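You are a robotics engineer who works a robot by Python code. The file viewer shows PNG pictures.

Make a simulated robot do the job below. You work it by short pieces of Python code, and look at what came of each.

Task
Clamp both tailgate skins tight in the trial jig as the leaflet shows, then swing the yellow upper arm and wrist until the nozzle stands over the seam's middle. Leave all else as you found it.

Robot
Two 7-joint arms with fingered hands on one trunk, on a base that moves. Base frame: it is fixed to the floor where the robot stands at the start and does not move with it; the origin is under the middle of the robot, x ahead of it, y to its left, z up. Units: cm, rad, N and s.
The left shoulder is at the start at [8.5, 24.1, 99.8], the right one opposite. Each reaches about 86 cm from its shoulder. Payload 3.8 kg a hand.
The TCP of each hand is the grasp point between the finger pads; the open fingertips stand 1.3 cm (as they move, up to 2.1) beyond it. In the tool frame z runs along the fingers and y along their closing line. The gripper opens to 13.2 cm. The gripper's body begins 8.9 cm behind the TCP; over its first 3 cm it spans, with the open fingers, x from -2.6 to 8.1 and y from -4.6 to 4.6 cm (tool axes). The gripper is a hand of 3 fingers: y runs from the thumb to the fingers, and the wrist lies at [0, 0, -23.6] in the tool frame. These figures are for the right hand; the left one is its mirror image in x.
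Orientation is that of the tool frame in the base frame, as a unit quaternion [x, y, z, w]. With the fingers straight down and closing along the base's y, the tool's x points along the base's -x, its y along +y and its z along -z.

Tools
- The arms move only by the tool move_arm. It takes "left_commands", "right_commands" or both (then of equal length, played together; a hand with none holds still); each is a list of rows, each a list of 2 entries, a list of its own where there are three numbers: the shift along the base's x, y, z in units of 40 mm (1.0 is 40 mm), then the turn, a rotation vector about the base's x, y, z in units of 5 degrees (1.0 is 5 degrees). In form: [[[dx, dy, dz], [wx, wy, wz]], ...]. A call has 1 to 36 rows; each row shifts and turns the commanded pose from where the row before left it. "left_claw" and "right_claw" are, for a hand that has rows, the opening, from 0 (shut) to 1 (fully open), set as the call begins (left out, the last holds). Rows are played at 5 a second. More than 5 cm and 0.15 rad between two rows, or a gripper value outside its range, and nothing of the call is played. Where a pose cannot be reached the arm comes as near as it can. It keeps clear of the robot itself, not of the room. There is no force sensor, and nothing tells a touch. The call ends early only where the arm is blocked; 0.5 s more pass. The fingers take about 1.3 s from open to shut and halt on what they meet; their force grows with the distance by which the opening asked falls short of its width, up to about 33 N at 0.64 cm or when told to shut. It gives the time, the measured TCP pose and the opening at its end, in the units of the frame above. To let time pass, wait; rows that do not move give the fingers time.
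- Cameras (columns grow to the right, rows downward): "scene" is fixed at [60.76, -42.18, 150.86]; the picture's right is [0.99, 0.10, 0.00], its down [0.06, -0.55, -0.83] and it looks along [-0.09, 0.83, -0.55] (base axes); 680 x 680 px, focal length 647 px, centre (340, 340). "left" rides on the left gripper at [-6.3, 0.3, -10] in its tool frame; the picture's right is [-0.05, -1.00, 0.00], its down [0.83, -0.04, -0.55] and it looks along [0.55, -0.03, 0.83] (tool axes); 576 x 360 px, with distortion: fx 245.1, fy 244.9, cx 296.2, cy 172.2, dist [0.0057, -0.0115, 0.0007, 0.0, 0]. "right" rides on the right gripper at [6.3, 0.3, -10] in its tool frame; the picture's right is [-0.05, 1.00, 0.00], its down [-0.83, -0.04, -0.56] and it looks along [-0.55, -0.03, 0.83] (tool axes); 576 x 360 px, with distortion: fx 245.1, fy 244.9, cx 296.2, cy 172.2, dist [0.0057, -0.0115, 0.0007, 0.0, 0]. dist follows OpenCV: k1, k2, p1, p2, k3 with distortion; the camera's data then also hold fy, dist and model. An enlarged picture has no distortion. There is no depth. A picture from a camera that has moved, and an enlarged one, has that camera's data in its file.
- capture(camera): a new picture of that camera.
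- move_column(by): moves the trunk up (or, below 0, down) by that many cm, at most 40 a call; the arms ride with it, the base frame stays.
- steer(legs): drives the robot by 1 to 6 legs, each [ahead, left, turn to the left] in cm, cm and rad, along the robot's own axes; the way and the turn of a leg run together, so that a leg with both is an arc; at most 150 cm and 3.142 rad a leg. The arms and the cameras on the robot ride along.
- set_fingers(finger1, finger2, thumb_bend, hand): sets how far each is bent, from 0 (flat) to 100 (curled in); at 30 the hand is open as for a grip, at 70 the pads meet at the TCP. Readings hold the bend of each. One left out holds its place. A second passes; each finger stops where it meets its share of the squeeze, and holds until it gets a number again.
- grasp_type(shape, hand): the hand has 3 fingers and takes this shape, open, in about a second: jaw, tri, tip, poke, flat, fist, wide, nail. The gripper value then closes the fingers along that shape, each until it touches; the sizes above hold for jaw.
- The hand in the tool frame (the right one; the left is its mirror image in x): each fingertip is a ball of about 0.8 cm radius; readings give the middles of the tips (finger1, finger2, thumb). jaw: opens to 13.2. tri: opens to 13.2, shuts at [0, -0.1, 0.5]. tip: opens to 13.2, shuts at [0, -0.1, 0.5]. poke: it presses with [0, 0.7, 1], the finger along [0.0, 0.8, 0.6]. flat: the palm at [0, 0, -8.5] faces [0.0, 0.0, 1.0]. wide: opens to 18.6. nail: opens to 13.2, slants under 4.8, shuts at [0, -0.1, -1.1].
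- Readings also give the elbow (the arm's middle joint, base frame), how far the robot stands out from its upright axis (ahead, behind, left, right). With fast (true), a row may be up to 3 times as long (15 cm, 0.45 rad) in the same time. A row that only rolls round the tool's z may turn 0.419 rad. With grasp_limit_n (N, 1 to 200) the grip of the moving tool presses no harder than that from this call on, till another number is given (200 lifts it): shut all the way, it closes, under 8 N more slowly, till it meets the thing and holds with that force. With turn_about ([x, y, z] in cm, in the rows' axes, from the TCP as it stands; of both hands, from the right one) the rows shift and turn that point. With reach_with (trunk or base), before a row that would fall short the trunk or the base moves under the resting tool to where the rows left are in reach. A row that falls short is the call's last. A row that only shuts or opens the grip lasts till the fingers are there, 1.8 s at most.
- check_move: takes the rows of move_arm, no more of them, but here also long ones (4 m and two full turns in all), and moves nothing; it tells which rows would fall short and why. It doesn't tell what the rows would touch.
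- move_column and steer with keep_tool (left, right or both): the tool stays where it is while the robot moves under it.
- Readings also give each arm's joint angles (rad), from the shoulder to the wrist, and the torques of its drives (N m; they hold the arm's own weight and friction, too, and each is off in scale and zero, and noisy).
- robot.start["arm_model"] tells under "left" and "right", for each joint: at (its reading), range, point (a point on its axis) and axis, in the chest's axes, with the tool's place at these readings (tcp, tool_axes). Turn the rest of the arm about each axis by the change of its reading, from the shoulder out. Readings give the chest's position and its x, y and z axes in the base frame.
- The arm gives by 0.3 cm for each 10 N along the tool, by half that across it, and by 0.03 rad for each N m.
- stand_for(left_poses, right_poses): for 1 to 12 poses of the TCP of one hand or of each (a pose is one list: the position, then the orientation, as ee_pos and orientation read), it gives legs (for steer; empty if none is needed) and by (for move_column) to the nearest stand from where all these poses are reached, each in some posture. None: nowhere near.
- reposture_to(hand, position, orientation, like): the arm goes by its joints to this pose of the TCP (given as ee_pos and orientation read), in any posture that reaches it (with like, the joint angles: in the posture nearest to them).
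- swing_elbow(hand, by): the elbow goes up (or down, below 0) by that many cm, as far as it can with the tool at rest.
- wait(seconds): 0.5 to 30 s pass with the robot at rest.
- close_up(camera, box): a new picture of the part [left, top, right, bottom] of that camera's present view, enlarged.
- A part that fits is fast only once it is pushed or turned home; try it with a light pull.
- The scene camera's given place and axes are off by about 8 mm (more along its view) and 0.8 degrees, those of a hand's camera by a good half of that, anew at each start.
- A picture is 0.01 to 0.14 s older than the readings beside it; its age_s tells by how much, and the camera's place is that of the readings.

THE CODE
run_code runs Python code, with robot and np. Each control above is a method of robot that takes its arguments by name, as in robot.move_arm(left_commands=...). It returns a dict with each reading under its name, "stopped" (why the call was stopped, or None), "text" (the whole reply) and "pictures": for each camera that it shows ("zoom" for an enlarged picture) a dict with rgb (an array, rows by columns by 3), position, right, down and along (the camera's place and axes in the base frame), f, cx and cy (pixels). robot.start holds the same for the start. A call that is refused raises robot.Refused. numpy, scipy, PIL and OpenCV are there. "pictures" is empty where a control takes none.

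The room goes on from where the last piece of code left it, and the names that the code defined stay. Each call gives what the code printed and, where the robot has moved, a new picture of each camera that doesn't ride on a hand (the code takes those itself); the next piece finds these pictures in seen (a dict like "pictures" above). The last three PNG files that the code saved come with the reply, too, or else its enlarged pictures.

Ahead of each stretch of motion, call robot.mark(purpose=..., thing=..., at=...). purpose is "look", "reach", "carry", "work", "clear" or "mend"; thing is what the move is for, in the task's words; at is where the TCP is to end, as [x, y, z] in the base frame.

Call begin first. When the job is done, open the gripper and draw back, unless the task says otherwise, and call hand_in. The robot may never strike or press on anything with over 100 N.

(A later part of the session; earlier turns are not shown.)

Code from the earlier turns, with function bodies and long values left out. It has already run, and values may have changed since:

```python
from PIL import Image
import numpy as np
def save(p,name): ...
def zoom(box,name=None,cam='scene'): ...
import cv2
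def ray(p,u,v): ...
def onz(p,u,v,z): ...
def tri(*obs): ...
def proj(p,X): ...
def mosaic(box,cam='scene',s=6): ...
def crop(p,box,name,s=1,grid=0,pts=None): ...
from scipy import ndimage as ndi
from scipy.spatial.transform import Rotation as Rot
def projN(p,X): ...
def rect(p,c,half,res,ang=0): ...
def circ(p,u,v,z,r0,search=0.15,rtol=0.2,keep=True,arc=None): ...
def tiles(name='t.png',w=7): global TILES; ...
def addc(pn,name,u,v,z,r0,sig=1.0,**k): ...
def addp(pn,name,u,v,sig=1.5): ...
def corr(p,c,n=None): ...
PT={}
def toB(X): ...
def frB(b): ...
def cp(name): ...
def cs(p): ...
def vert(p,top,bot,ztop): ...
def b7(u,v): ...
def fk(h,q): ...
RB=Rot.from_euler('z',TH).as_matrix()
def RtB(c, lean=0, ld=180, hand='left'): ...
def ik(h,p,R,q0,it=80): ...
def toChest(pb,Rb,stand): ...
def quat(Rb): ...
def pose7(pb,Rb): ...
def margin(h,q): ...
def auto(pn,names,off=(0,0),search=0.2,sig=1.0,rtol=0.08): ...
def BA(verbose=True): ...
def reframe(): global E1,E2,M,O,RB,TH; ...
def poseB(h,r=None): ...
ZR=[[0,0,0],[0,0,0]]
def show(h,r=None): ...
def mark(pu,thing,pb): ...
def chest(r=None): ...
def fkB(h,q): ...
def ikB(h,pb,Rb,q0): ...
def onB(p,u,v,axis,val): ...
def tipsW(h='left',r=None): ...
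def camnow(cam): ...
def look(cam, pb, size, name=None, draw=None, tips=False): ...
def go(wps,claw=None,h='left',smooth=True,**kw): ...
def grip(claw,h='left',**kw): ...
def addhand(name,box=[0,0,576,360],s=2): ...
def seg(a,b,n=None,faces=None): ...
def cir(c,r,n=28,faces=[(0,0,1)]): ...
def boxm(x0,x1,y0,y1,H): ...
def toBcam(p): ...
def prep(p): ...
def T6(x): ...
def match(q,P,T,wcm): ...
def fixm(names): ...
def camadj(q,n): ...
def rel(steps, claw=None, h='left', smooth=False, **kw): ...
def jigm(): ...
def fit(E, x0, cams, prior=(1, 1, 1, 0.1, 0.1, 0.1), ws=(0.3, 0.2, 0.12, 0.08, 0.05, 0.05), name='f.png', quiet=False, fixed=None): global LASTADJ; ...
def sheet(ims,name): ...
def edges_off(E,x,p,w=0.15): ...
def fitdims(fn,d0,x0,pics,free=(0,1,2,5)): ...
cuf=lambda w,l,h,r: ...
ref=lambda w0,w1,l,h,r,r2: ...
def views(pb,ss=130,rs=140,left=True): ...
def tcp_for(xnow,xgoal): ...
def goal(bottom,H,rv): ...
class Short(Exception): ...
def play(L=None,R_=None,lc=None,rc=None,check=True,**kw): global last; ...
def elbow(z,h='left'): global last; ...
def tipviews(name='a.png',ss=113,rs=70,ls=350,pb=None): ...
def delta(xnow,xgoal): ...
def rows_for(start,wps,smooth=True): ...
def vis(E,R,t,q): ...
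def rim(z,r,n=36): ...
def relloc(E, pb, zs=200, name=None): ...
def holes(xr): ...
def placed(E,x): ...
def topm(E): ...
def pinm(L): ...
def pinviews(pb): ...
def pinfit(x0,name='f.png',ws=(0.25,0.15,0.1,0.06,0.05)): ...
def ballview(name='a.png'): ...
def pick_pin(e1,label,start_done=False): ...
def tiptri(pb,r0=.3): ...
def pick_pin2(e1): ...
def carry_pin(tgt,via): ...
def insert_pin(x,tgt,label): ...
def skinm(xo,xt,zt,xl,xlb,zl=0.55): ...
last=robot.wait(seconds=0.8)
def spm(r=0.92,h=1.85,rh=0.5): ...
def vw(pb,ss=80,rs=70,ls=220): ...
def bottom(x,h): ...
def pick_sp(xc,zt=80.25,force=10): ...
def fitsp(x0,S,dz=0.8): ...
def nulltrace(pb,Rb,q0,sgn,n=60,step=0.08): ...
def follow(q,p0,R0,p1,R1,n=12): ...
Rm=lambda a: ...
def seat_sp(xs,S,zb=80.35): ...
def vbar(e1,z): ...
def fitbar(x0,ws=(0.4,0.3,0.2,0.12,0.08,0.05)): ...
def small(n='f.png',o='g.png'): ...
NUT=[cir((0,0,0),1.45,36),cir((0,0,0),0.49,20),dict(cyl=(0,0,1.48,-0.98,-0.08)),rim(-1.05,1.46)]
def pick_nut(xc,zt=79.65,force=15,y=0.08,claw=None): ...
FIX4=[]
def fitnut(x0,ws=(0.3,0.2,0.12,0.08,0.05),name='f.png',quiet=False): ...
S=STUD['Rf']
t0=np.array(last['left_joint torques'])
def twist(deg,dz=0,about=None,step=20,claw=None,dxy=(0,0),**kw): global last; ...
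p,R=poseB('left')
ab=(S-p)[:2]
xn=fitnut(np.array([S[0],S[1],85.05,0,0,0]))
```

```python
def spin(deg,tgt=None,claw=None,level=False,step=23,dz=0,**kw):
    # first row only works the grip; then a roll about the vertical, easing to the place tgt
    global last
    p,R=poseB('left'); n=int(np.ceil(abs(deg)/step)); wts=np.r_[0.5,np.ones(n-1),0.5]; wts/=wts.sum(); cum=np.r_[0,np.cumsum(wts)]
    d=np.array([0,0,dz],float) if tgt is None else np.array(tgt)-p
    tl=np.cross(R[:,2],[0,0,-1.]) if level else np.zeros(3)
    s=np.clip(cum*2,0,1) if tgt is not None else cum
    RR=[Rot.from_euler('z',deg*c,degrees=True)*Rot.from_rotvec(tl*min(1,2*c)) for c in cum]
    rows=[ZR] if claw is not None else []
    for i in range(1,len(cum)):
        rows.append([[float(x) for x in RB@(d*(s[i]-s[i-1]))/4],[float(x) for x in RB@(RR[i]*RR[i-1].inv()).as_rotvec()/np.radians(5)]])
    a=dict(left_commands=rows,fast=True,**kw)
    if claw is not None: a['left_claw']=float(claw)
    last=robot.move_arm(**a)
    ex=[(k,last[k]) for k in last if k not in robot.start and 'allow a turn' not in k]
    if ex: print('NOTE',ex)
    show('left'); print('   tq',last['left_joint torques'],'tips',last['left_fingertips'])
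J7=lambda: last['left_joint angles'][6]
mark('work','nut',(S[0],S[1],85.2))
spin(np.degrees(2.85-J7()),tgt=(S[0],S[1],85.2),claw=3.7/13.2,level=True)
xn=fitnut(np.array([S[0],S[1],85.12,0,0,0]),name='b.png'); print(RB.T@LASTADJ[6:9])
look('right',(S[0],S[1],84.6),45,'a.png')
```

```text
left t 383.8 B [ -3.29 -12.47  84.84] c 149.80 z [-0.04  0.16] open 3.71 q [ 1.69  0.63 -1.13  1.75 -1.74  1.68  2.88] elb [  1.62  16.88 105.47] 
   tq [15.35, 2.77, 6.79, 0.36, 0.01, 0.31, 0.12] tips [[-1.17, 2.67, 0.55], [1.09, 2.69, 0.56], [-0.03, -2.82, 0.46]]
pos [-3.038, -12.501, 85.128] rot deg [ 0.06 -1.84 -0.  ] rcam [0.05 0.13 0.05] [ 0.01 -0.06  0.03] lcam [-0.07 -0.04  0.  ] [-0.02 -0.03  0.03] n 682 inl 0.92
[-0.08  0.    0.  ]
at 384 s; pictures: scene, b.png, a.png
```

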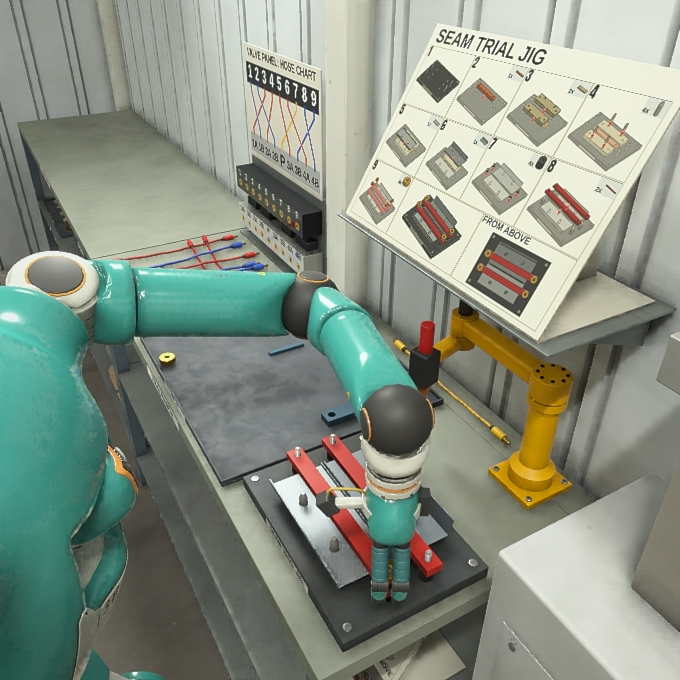

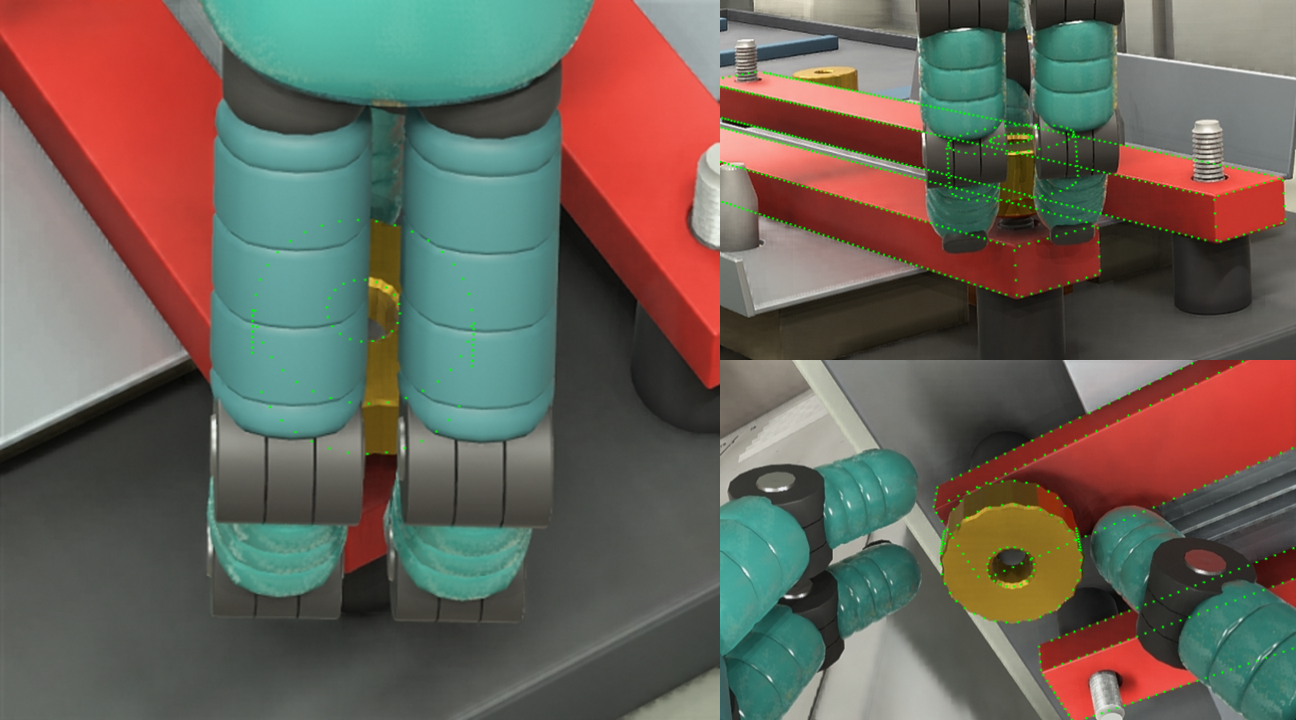

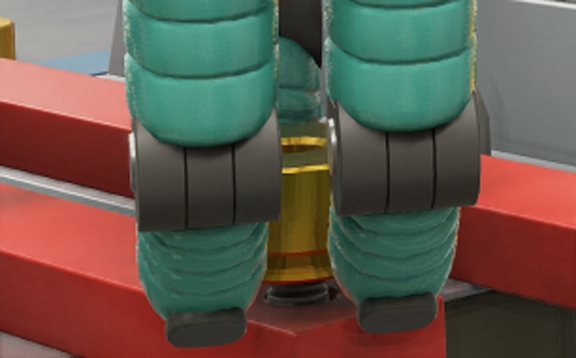

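```python
def stroke(S,top,deg=None,force=15,pitch=0.125,step=23):
    global last
    p,R=poseB('left'); d=np.array([S[0],S[1],top+0.08])-p
    deg=deg if deg is not None else -np.degrees(J7()+2.85)
    n=int(np.ceil(abs(deg)/step)); wts=np.r_[0.5,np.ones(n-1),0.5]; wts/=wts.sum()
    rows=([[[float(x) for x in RB@d/4],[0.,0.,0.]]] if np.linalg.norm(d)>0.12 else [])+[ZR]
    last=robot.move_arm(left_commands=rows,left_claw=0.,grasp_limit_n=force)
    show('left'); print('   tips',last['left_fingertips'])
    rows=[[[0.,0.,float(pitch*deg/360*w/4)],[0.,0.,float(deg*w/5)]] for w in wts]
    last=robot.move_arm(left_commands=rows,fast=True)
    ex=[(k,last[k]) for k in last if k not in robot.start and 'allow a turn' not in k]
    if ex: print('NOTE',ex)
    show('left'); print('   tq',last['left_joint torques'],'tips',last['left_fingertips'])
mark('work','nut',(S[0],S[1],85.1))
stroke(S,85.13)
xn=fitnut(np.array([S[0],S[1],85.02,0,0,0]),name='b.png'); print(RB.T@LASTADJ[6:9])
look('right',(S[0],S[1],84.6),45,'a.png')
```

```text
left t 384.7 B [ -2.87 -12.48  85.15] c 149.69 z [0.22 0.13] open 2.4 q [ 1.69  0.63 -1.12  1.74 -1.73  1.69  2.87] elb [  1.59  16.86 106.06] 
   tips [[-1.14, 2.01, 0.5], [1.18, 1.8, 0.54], [0.01, -2.24, 0.49]]
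left t 388.3 B [ -2.84 -12.55  84.85] c -178.69 z [-0.36 -0.01] open 2.2 q [ 1.81  0.68 -1.3   1.74 -1.62  1.53 -2.85] elb [  2.32  16.81 109.94] 
   tq [14.76, 3.55, 6.37, -0.2, -0.17, 0.01, 0.04] tips [[-1.21, 1.69, 0.43], [1.23, 1.54, 0.52], [0.01, -2.06, 0.36]]
pos [-3.035, -12.458, 84.999] rot deg [ 0.75 -1.44  0.  ] rcam [0.03 0.11 0.06] [ 0.01 -0.07  0.05] lcam [ 0.05 -0.01 -0.01] [-0.02 -0.08  0.03] n 690 inl 0.93
[ 0.04 -0.03 -0.01]
at 388 s; pictures: scene, b.png, a.png
```

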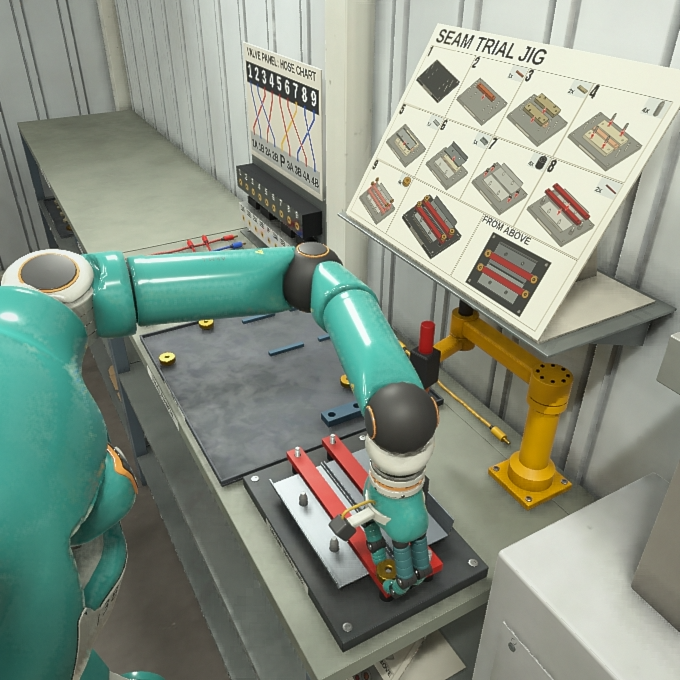

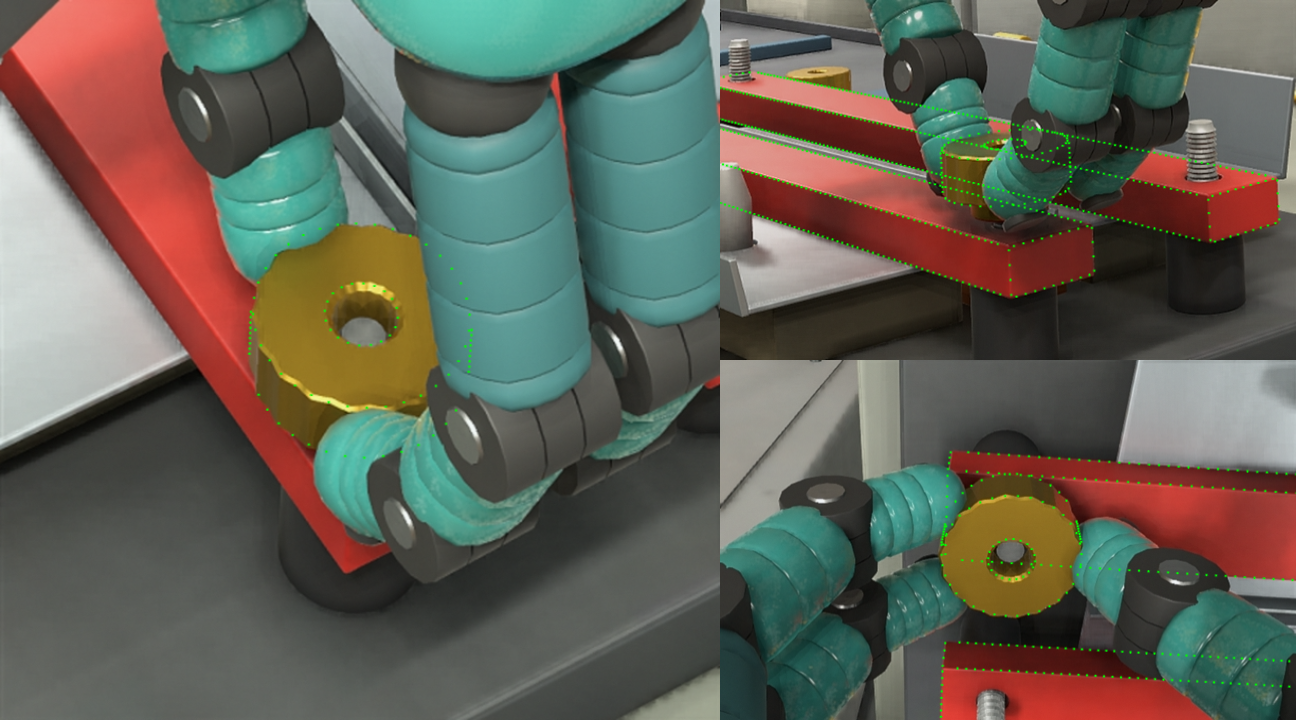

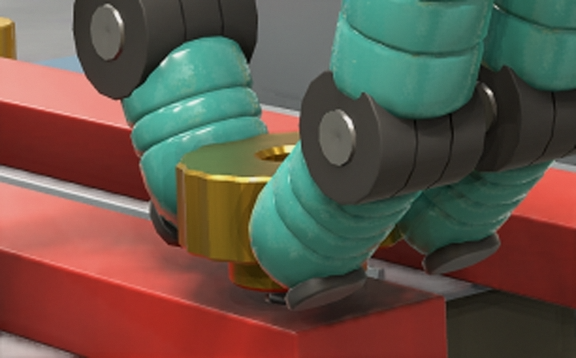

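```python
def nutz(S,z0,name=None):
    pb=(S[0],S[1],z0-1.0); V=vw(pb,ss=70,rs=80 if S[1]<0 else 55,ls=240)
    x=fit(NUT,[S[0],S[1],z0,0,0,0],V,prior=(.03,.03,1,1e-4,1e-4,1e-4),fixed=FIX4,ws=(0.2,0.15,0.1,0.06,0.05),name=name,quiet=True)
    print('NUT top %.3f'%x[2],x[:2]); return x[2]
def cycle(S,top,force=15,deg=None):
    spin(np.degrees(2.85-J7()),tgt=(S[0],S[1],top+0.1),claw=3.7/13.2,level=True)
    stroke(S,top,force=force,deg=deg)
    return nutz(S,top-0.1,'b.png')
top=nutz(S,85.0)
for i in range(2): top=cycle(S,top)
look('right',(S[0],S[1],84.2),45,'a.png')
```

```text
NUT top 84.994 [ -3.03 -12.46]
left t 392.9 B [ -2.94 -12.47  85.25] c 148.54 z [ 0.51 -0.06] open 3.71 q [ 1.7   0.64 -1.14  1.75 -1.73  1.67  2.86] elb [  1.69  17.02 106.38] 
   tq [15.61, 2.87, 6.77, 0.55, -0.01, 0.3, 0.09] tips [[-1.17, 2.66, 0.56], [1.3, 2.64, 0.53], [0.02, -2.79, 0.38]]
left t 393.7 B [ -2.96 -12.5   85.02] c 148.19 z [ 0.35 -0.09] open 2.78 q [ 1.7   0.63 -1.14  1.75 -1.73  1.67  2.85] elb [  1.72  16.85 105.99] 
   tips [[-1.19, 1.89, 0.46], [1.18, 1.76, 0.54], [0.06, -2.42, 0.42]]
left t 397.3 B [ -2.99 -12.6   84.9 ] c -178.69 z [0.18 0.19] open 2.2 q [ 1.82  0.67 -1.31  1.74 -1.63  1.53 -2.85] elb [  2.11  17.02 110.24] 
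   tq [15.03, 2.69, 6.09, 0.09, 0.46, 0.46, 0.04] tips [[-1.15, 1.49, 0.49], [1.23, 1.46, 0.54], [-0.04, -2.23, 0.41]]
NUT top 84.878 [ -3.02 -12.46]
left t 401.9 B [ -3.13 -12.46  84.97] c 147.85 z [ 0.25 -0.03] open 3.82 q [ 1.7   0.63 -1.14  1.75 -1.73  1.67  2.85] elb [  1.78  16.87 106.29] 
   tq [15.55, 2.92, 6.8, 0.5, 0.02, 0.32, 0.1] tips [[-1.18, 2.63, 0.64], [1.24, 2.72, 0.47], [-0.07, -2.73, 0.41]]
left t 402.7 B [ -2.97 -12.43  84.85] c 147.51 z [0.16 0.03] open 2.25 q [ 1.7   0.64 -1.14  1.75 -1.73  1.67  2.84] elb [  1.86  17.2  106.02] 
   tips [[-1.14, 1.79, 0.6], [1.16, 1.88, 0.51], [0.06, -2.21, 0.38]]
left t 406.4 B [ -3.11 -12.49  84.83] c -178.91 z [-0.19  0.18] open 2.25 q [ 1.81  0.68 -1.3   1.75 -1.63  1.53 -2.85] elb [  2.29  16.83 109.61] 
   tq [16.47, 3.59, 6.92, -1.11, -0.53, 0.12, 0.02] tips [[-1.27, 1.7, 0.52], [1.26, 1.79, 0.49], [0.04, -2.07, 0.33]]
NUT top 84.764 [ -3.02 -12.45]
at 406 s; pictures: scene, b.png, a.png
```

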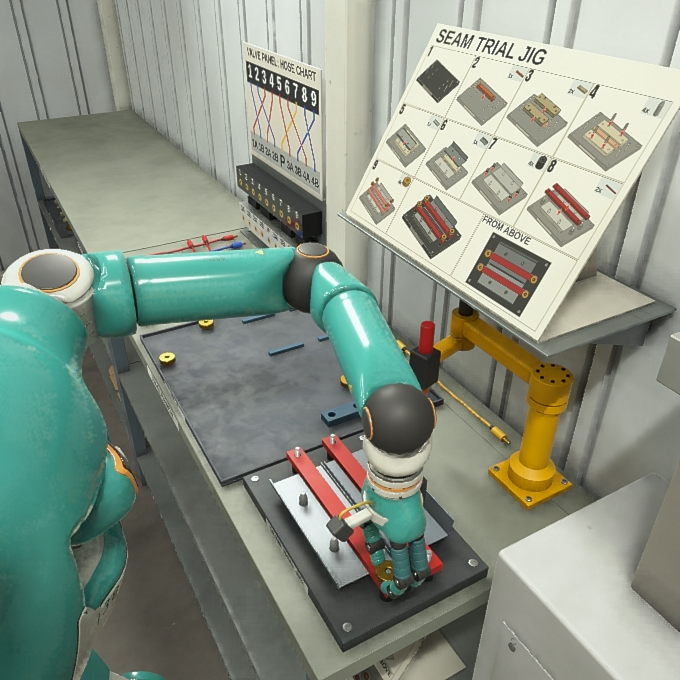

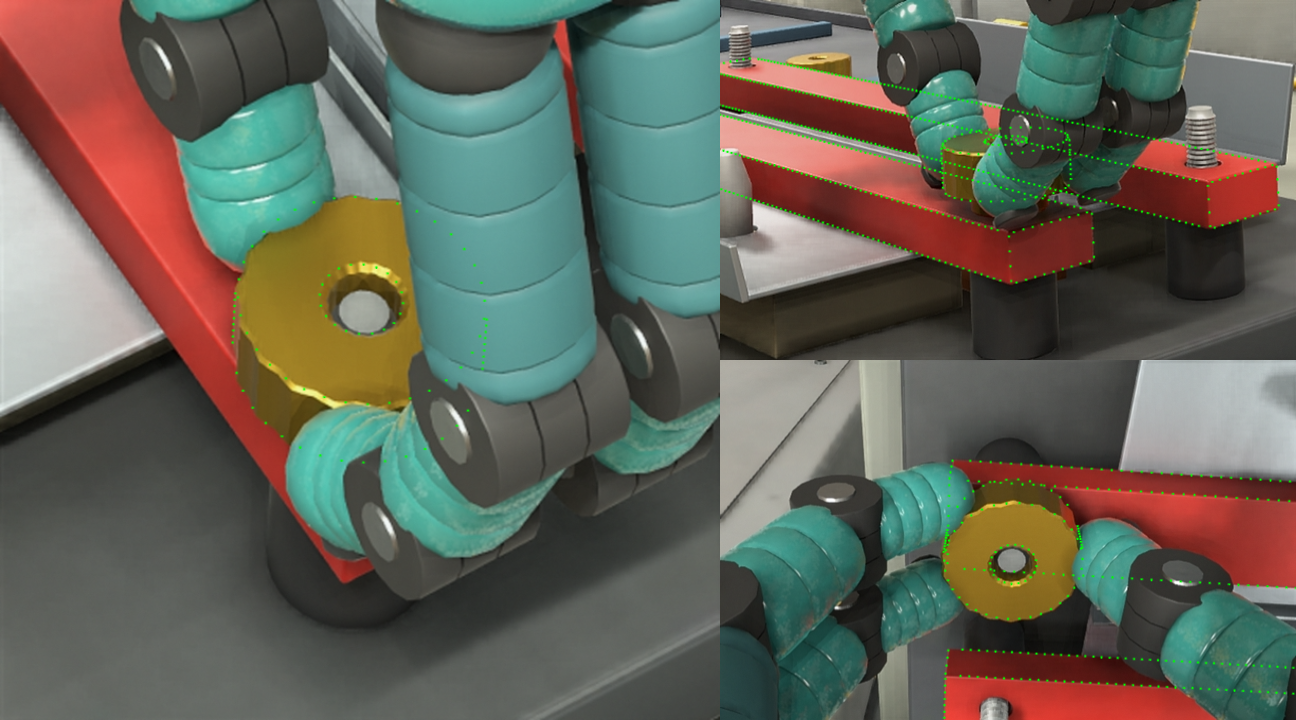

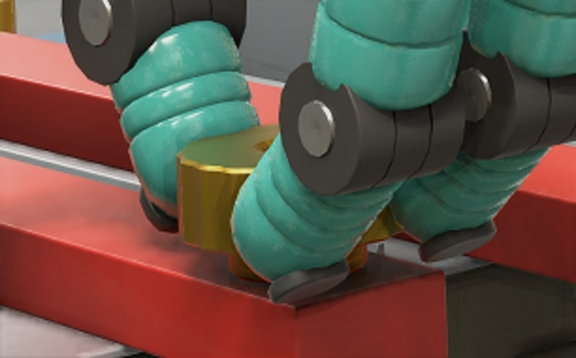

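```python
def roll(deg,step=20,pitch=0.125,**kw):
    global last
    n=int(np.ceil(abs(deg)/step)); wts=np.r_[0.5,np.ones(n-1),0.5]; wts/=wts.sum()
    rows=[[[0.,0.,float(pitch*deg/360*w/4)],[0.,0.,float(deg*w/5)]] for w in wts]
    if step>8.5: kw['fast']=True
    last=robot.move_arm(left_commands=rows,**kw)
    ex=[(k,last[k]) for k in last if k not in robot.start and 'allow a turn' not in k]
    if ex: print('NOTE',ex)
    show('left'); print('   tq',last['left_joint torques'],'tips',last['left_fingertips'])
top=cycle(S,top,deg=-205)
look('right',(S[0],S[1],84.0),45,'c.png')
if abs(last['left_joint torques'][6]-0.04)<0.12:
    roll(-np.degrees(J7()+2.85)); top=nutz(S,top-0.04,'b.png')
look('right',(S[0],S[1],84.0),45,'a.png')
```

```text
left t 411.2 B [ -2.87 -12.36  84.79] c 148.08 z [ 0.29 -0.19] open 3.76 q [ 1.7   0.64 -1.15  1.75 -1.73  1.66  2.84] elb [  1.79  17.13 106.23] 
   tq [16.01, 2.97, 6.89, 0.75, 0.02, 0.3, 0.12] tips [[-1.25, 2.76, 0.59], [1.22, 2.57, 0.51], [0.05, -2.76, 0.41]]
left t 412.0 B [ -2.9  -12.54  84.96] c 147.97 z [ 0.32 -0.35] open 2.28 q [ 1.7   0.64 -1.15  1.75 -1.73  1.66  2.84] elb [  1.56  16.98 106.24] 
   tips [[-1.18, 1.79, 0.55], [1.25, 1.95, 0.49], [0.06, -2.31, 0.47]]
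left t 414.5 B [ -3.14 -12.42  84.75] c -57.62 z [0.25 0.56] open 2.12 q [ 1.78  0.66 -1.26  1.74 -1.66  1.57 -0.73] elb [  1.78  16.72 108.52] 
   tq [15.91, 2.47, 7.53, -0.37, -0.1, -0.54, -0.01] tips [[-1.2, 1.71, 0.45], [1.19, 1.53, 0.48], [0.01, -2.09, 0.37]]
NUT top 84.732 [ -2.97 -12.53]
left t 416.7 B [ -2.26 -12.36  84.71] c -178.07 z [ 0.82 -0.48] open 1.84 q [ 1.81  0.68 -1.3   1.75 -1.65  1.52 -2.84] elb [  2.21  17.35 110.13] 
   tq [14.49, -2.54, 7.81, 4.77, 3.04, -0.98, -0.1] tips [[-1.25, 1.97, 0.58], [1.19, 0.61, 0.31], [0.0, -2.06, 0.43]]
NUT top 84.700 [ -3.03 -12.47]
at 417 s; pictures: scene, c.png, b.png, a.png
```

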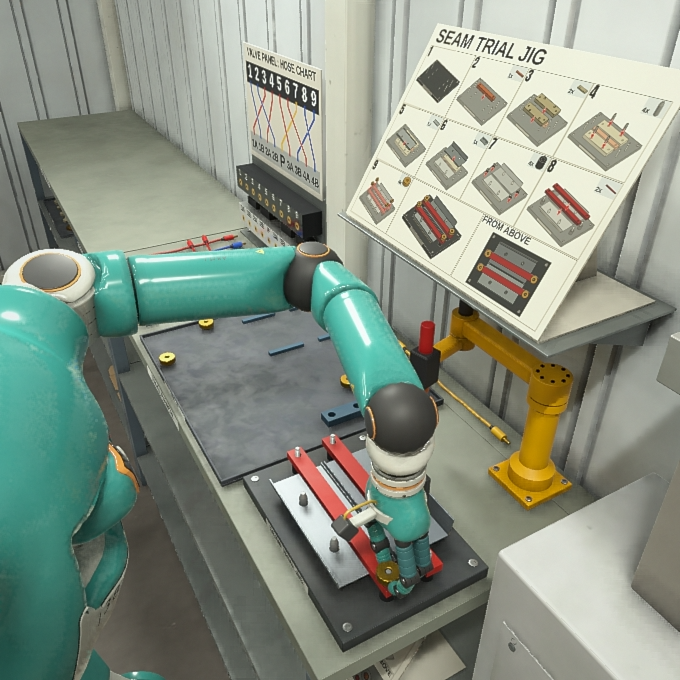

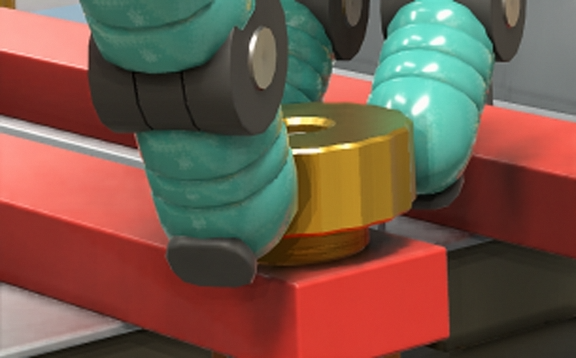

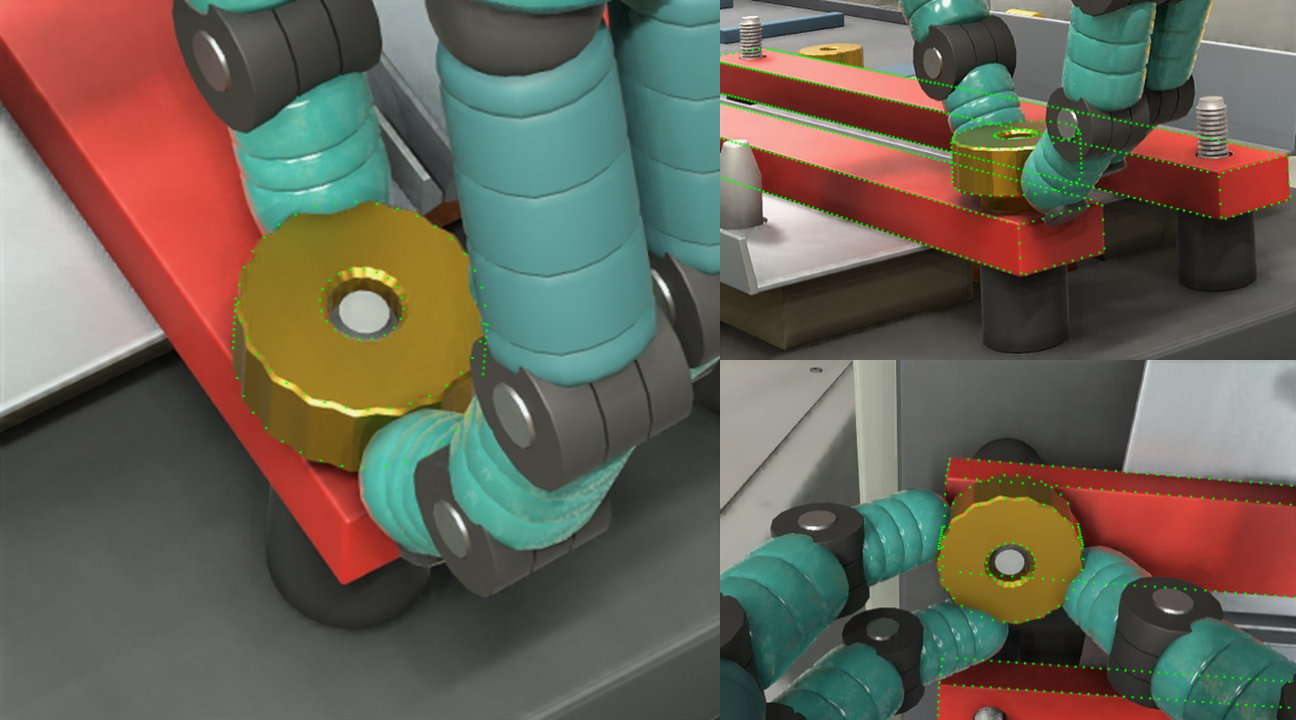

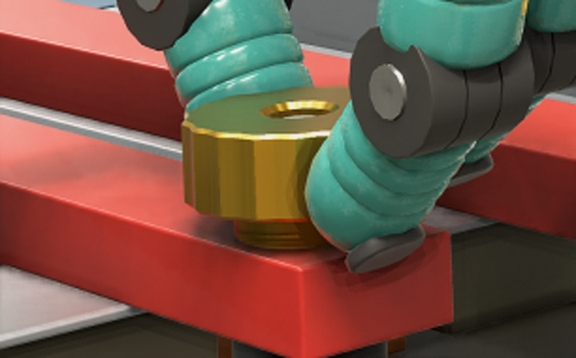

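```python
mark('work','nut',(S[0],S[1],84.8))
grip(3.8/13.2)
spin(240,tgt=(S[0],S[1],84.82),level=True)
def knurl(S,top,name=None,cams=('scene','left'),N=None):
    out=[];ims=[]
    for cam in cams:
        p=look(cam,(S[0],S[1],top),45 if cam=='scene' else 130)
        x=fit(NUT,[S[0],S[1],top,0,0,0],[(p,'s')],prior=(1,1,.003,1e-4,1e-4,1e-4),fixed=[],ws=(0.2,0.1,0.06),name=None,quiet=True)
        th=np.radians(np.arange(0,360,0.5)); rr=np.arange(1.25,1.65,0.005)
        P=np.stack([x[0]+rr[:,None]*np.cos(th),x[1]+rr[:,None]*np.sin(th),top-0.03+0*rr[:,None]*th],-1).reshape(-1,3)
        uv=projN(p,np.array([frB(q) for q in P])) if False else projN(p,(P@RB.T)+frB((0,0,0)))
        im=np.stack([ndi.map_coordinates(p['rgb'][...,k].astype(float),[uv[:,1]-.5,uv[:,0]-.5],order=1) for k in range(3)],-1).reshape(len(rr),len(th),3)
        ims.append(im.astype(np.uint8)); g=im[20:66].mean(0)@[.5,.5,-1.]; g2=im[20:66].mean((0,2))
        res=[]
        for n in ([N] if N else (16,18,20)):
            gg=g2-ndi.uniform_filter1d(g2,int(720/n),mode='wrap'); c=(np.tanh(gg/8)*np.exp(-1j*n*th)).mean(); res.append((n,round(abs(c),3),round(float(np.degrees(-np.angle(c))/n%(360/n)),1)))
        out.append(res)
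    if name: Image.fromarray(cv2.resize(np.vstack(ims),None,fx=2,fy=2)).save(name)
    print('knurl',out); return out
top=nutz(S,84.7,'b.png'); knurl(S,top,'a.png')
```

```text
left t 418.1 B [ -3.1  -12.62  84.78] c -178.69 z [ 0.45 -0.49] open 3.88 q [ 1.81  0.68 -1.3   1.75 -1.64  1.52 -2.84] elb [  2.05  17.16 109.55] 
tips [[-1.18, 2.68, 0.58], [1.17, 2.82, 0.48], [0.01, -2.85, 0.35]] [58.0, 58.0, 58.0]
left t 421.0 B [ -2.82 -12.4   84.83] c 61.72 z [0.58 0.02] open 3.89 q [ 1.74  0.66 -1.21  1.76 -1.7   1.61  1.35] elb [  2.01  17.1  107.5 ] 
   tq [15.68, 2.94, 6.77, 0.08, 0.03, 0.32, 0.1] tips [[-1.18, 2.68, 0.58], [1.17, 2.82, 0.48], [0.01, -2.85, 0.35]]
NUT top 84.710 [ -2.98 -12.49]
knurl [[(16, np.float64(0.11), 17.5), (18, np.float64(0.171), 13.9), (20, np.float64(0.089), 16.7)], [(16, np.float64(0.036), 2.7), (18, np.float64(0.51), 13.6), (20, np.float64(0.028), 0.8)]]
at 421 s; pictures: scene, b.png, a.png
```

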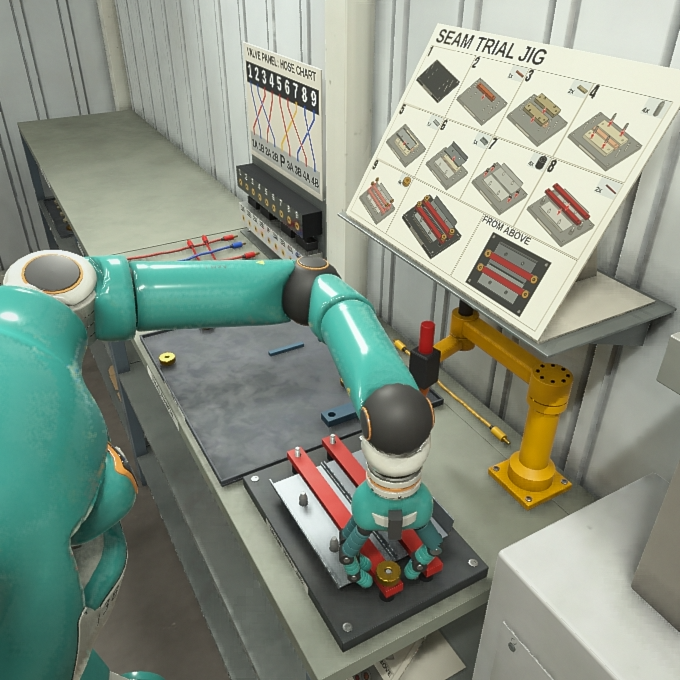

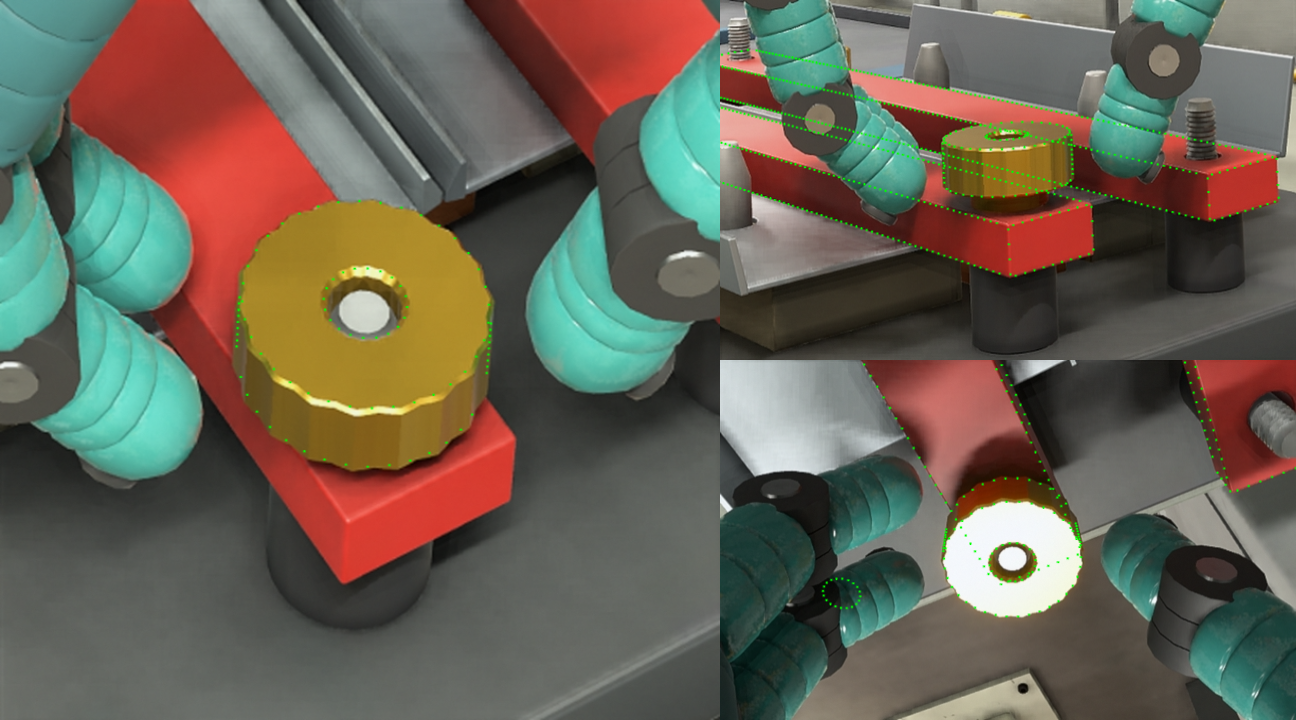

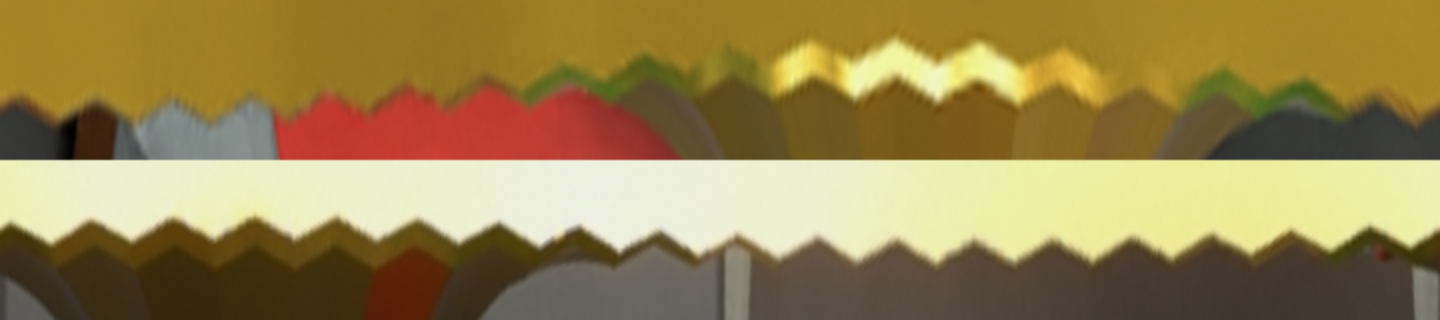

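```python
p,R=poseB('left'); d=np.array([S[0],S[1],84.8])-p
last=robot.move_arm(left_commands=[[[float(x) for x in RB@d/4],[0.,0.,0.]],ZR,ZR,ZR],left_claw=0.,grasp_limit_n=200); show('left'); print(last['left_joint torques'],last['left_fingertips'])
knurl(S,top,N=18)
roll(-14,step=5,pitch=0); knurl(S,top,'a.png',N=18)
look('left',(S[0],S[1],84.2),240,'b.png')
```

```text
left t 422.2 B [ -3.11 -12.56  84.76] c 61.56 z [ 0.47 -0.  ] open 2.18 q [ 1.74  0.65 -1.21  1.75 -1.7   1.61  1.35] elb [  1.84  16.92 107.74] 
[15.81, 3.44, 6.68, -0.32, -0.35, 0.12, 0.08] [[-1.18, 1.73, 0.5], [1.29, 1.43, 0.57], [0.03, -2.36, 0.39]]
knurl [[(18, np.float64(0.163), 13.5)], [(18, np.float64(0.523), 13.8)]]
left t 423.4 B [ -3.26 -12.67  84.62] c 48.02 z [ 0.13 -0.1 ] open 2.08 q [ 1.75  0.65 -1.22  1.75 -1.69  1.6   1.11] elb [  1.99  16.92 107.44] 
   tq [17.84, 5.05, 7.84, -0.44, -0.59, 0.97, -0.23] tips [[-1.23, 1.64, 0.52], [1.22, 1.21, 0.37], [0.0, -1.98, 0.26]]
knurl [[(18, np.float64(0.119), 10.4)], [(18, np.float64(0.35), 11.7)]]
at 423 s; pictures: scene, a.png, b.png
```

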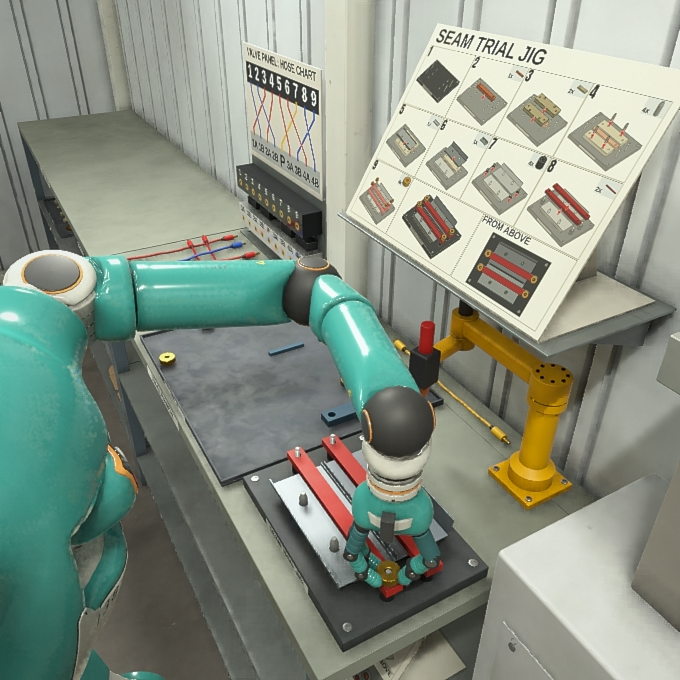

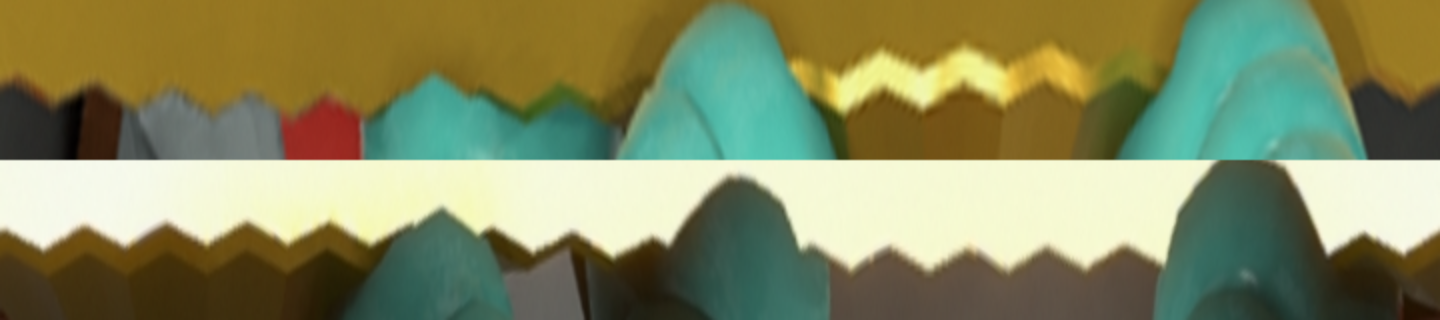

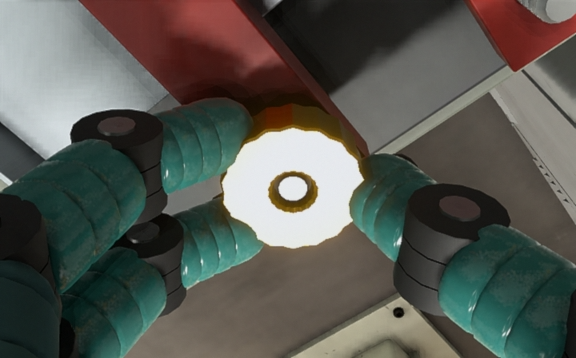

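```python
roll(-14,step=5,pitch=0); knurl(S,top,N=18)
look('left',(S[0],S[1],84.2),240,'b.png')
mark('clear','nut',poseB('left')[0])
grip(3.8/13.2,grasp_limit_n=15); knurl(S,top,'a.png',N=18); top=nutz(S,84.7)
```

```text
left t 424.7 B [ -3.23 -12.66  84.65] c 33.38 z [ 0.11 -0.34] open 1.94 q [ 1.75  0.66 -1.23  1.76 -1.69  1.59  0.86] elb [  2.18  16.81 107.95] 
   tq [17.13, 5.85, 6.75, -1.0, -0.61, 1.52, -0.01] tips [[-1.23, 1.47, 0.43], [1.17, 0.95, 0.34], [-0.09, -1.82, 0.18]]
knurl [[(18, np.float64(0.098), 8.9)], [(18, np.float64(0.29), 6.4)]]
left t 426.1 B [ -3.   -12.39  84.7 ] c 33.54 z [ 0.23 -0.23] open 3.79 q [ 1.75  0.67 -1.23  1.76 -1.68  1.59  0.86] elb [  2.03  17.2  108.13] 
tips [[-1.2, 2.69, 0.49], [1.19, 2.8, 0.5], [-0.02, -2.83, 0.41]] [58.0, 58.0, 59.0]
knurl [[(18, np.float64(0.159), 5.9)], [(18, np.float64(0.51), 7.1)]]
NUT top 84.715 [ -2.98 -12.51]
at 426 s; pictures: scene, b.png, a.png
```

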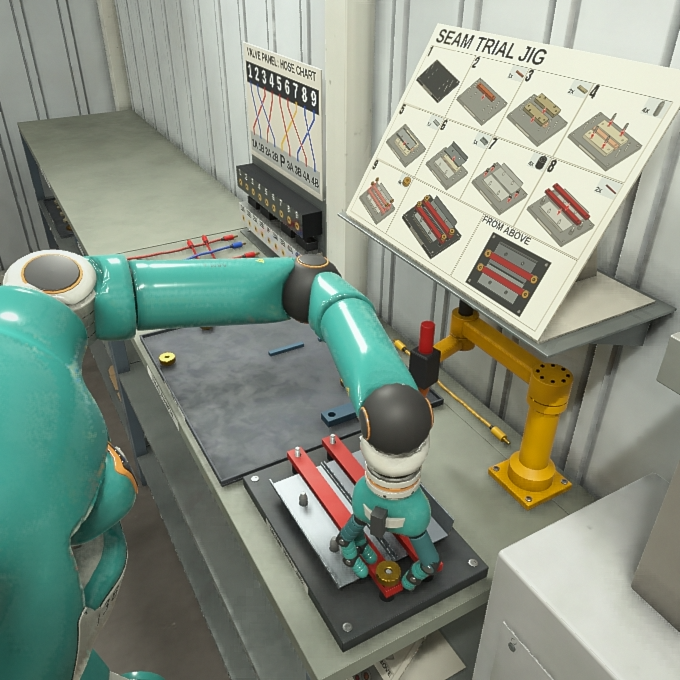

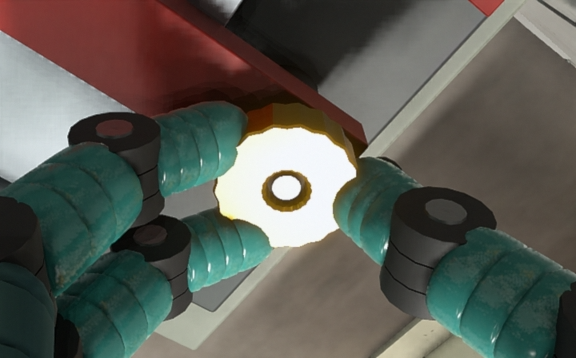

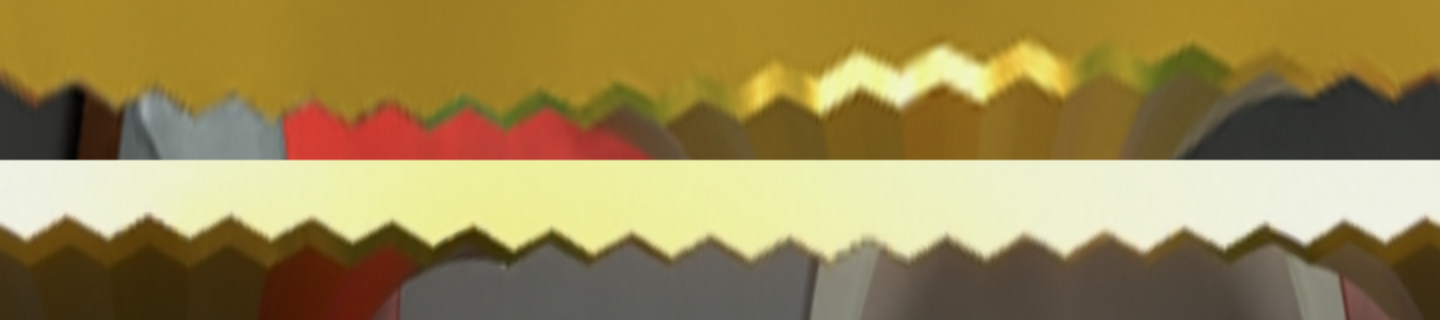

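```python
look('right',(S[0],S[1],83.0),40,'a.png')
look('right',(0,-12,82.6),96,'b.png')
```

```text
at 426 s; pictures: a.png, b.png
```

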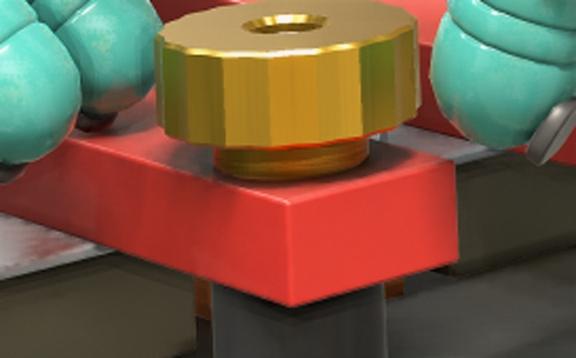

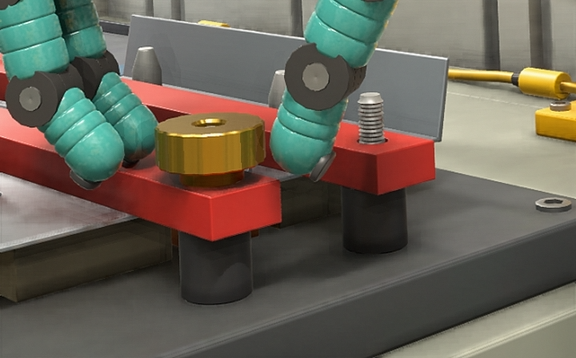

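```python
mark('work','nut',(S[0],S[1],84.7))
last=robot.move_arm(left_commands=[ZR]*5,left_claw=0.,grasp_limit_n=200); show('left'); print(last['left_joint torques'],last['left_fingertips'])
roll(-16,step=5,pitch=0); knurl(S,top,N=18)
look('left',(S[0],S[1],84.2),240,'b.png')
mark('clear','nut',poseB('left')[0])
grip(3.8/13.2,grasp_limit_n=15); knurl(S,top,'a.png',N=18)
```

```text
left t 427.8 B [ -3.04 -12.33  84.57] c 33.54 z [ 0.34 -0.23] open 2.13 q [ 1.75  0.66 -1.23  1.76 -1.68  1.59  0.86] elb [  2.08  17.08 107.83] 
[16.28, 3.59, 7.43, 0.07, -0.26, 0.14, 0.09] [[-1.14, 1.45, 0.52], [1.16, 1.47, 0.47], [0.01, -2.19, 0.42]]
left t 429.1 B [ -3.3  -12.43  84.63] c 18.02 z [ 0.23 -0.03] open 2.19 q [ 1.76  0.66 -1.24  1.76 -1.68  1.58  0.59] elb [  2.19  16.69 108.13] 
   tq [18.12, 4.34, 8.07, -0.81, -0.76, 0.44, -0.23] tips [[-1.25, 1.7, 0.45], [1.18, 1.3, 0.53], [0.08, -2.14, 0.31]]
knurl [[(18, np.float64(0.15), 7.8)], [(18, np.float64(0.363), 5.4)]]
left t 430.5 B [ -2.99 -12.48  84.86] c 17.41 z [ 0.31 -0.28] open 4.03 q [ 1.76  0.66 -1.23  1.76 -1.68  1.59  0.58] elb [  2.04  17.07 108.28] 
tips [[-1.22, 2.65, 0.55], [1.2, 2.68, 0.53], [0.05, -2.78, 0.43]] [59.0, 58.0, 58.0]
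knurl [[(18, np.float64(0.184), 6.0)], [(18, np.float64(0.453), 6.5)]]
at 431 s; pictures: scene, b.png, a.png
```

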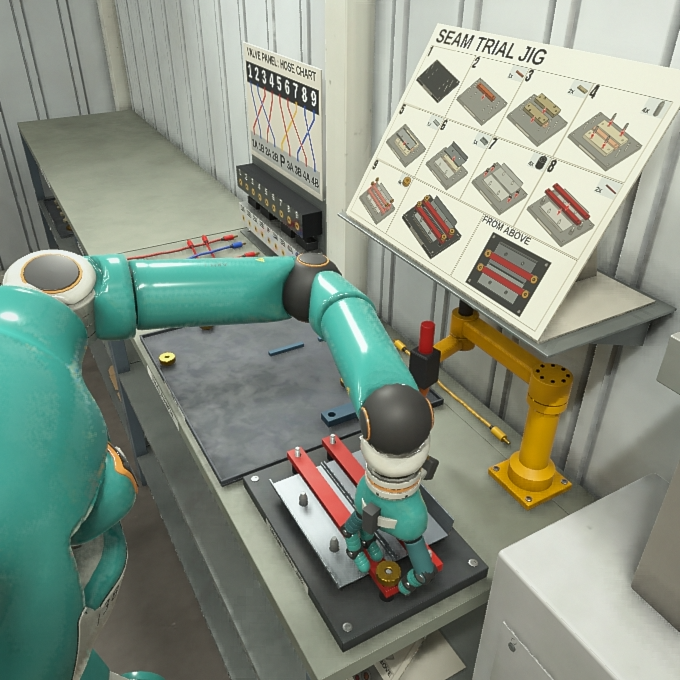

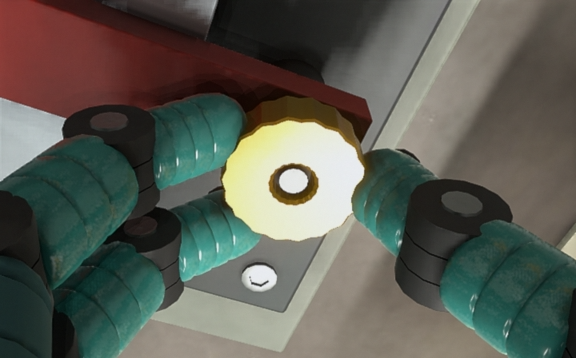

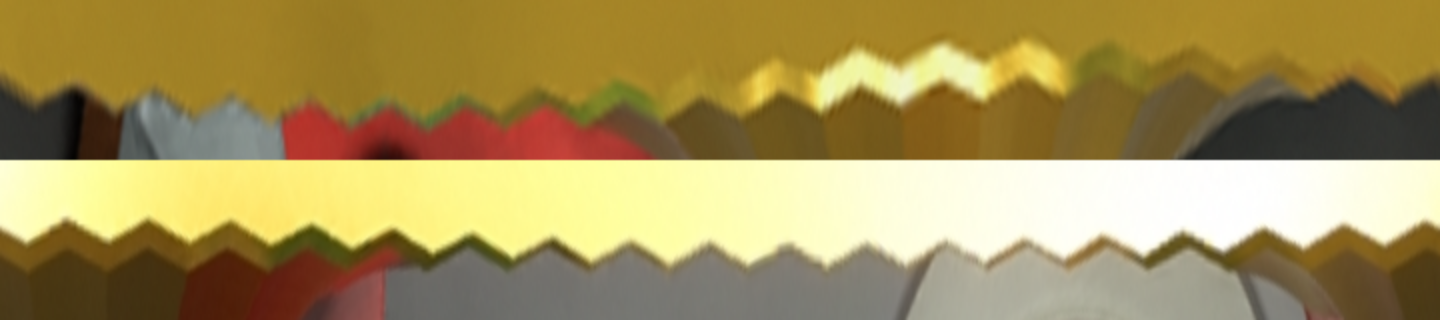

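```python
xN=toB(PT['nutC'])
p=look('scene',xN,50); uv,r=circ(p,*projN(p,frB(xN)),80.1,0.51,search=0.6,keep=False,rtol=0.08); xN=toB(onz(p,*uv,80.1)); print(xN,r)
RN=RtB(90,0.7,0)
mark('clear','nut',(-3,-12.4,87))
go([((-3,-12.4,86.6),None,1.0),((-2,-8,87.4),RtB(25,0,0),2.4),((4,16,87),RtB(70,0,0),3.6),((8,25,83.6),RN,2.8)],claw=3.7/13.2)
mark('reach','nut',(xN[0],xN[1],81.4))
go([((14,28.6,82.2),RN,2.2),((xN[0],xN[1],81.4),RN,0.8)])
xN=relloc(NUT,xN,zs=220,name='b.png'); print(xN)
```

```text
[14.68 29.12 80.1 ] 0.4838443980934827
left t 434.2 B [ 7.86 25.14 83.62] c 90.12 z [-0.82 -0.17] open 3.69 q [ 1.28  1.73 -1.1   2.01 -1.49  1.27  1.01] elb [ -9.32  47.72 116.  ] 
left t 436.2 B [14.82 29.11 81.18] c 89.87 z [-0.72  0.14] open 3.69 q [ 1.29  1.63 -1.15  1.68 -1.48  1.26  0.76] elb [ -7.4   46.44 113.8 ] 
[14.38 29.33 80.1 ]
at 436 s; pictures: scene, b.png
```

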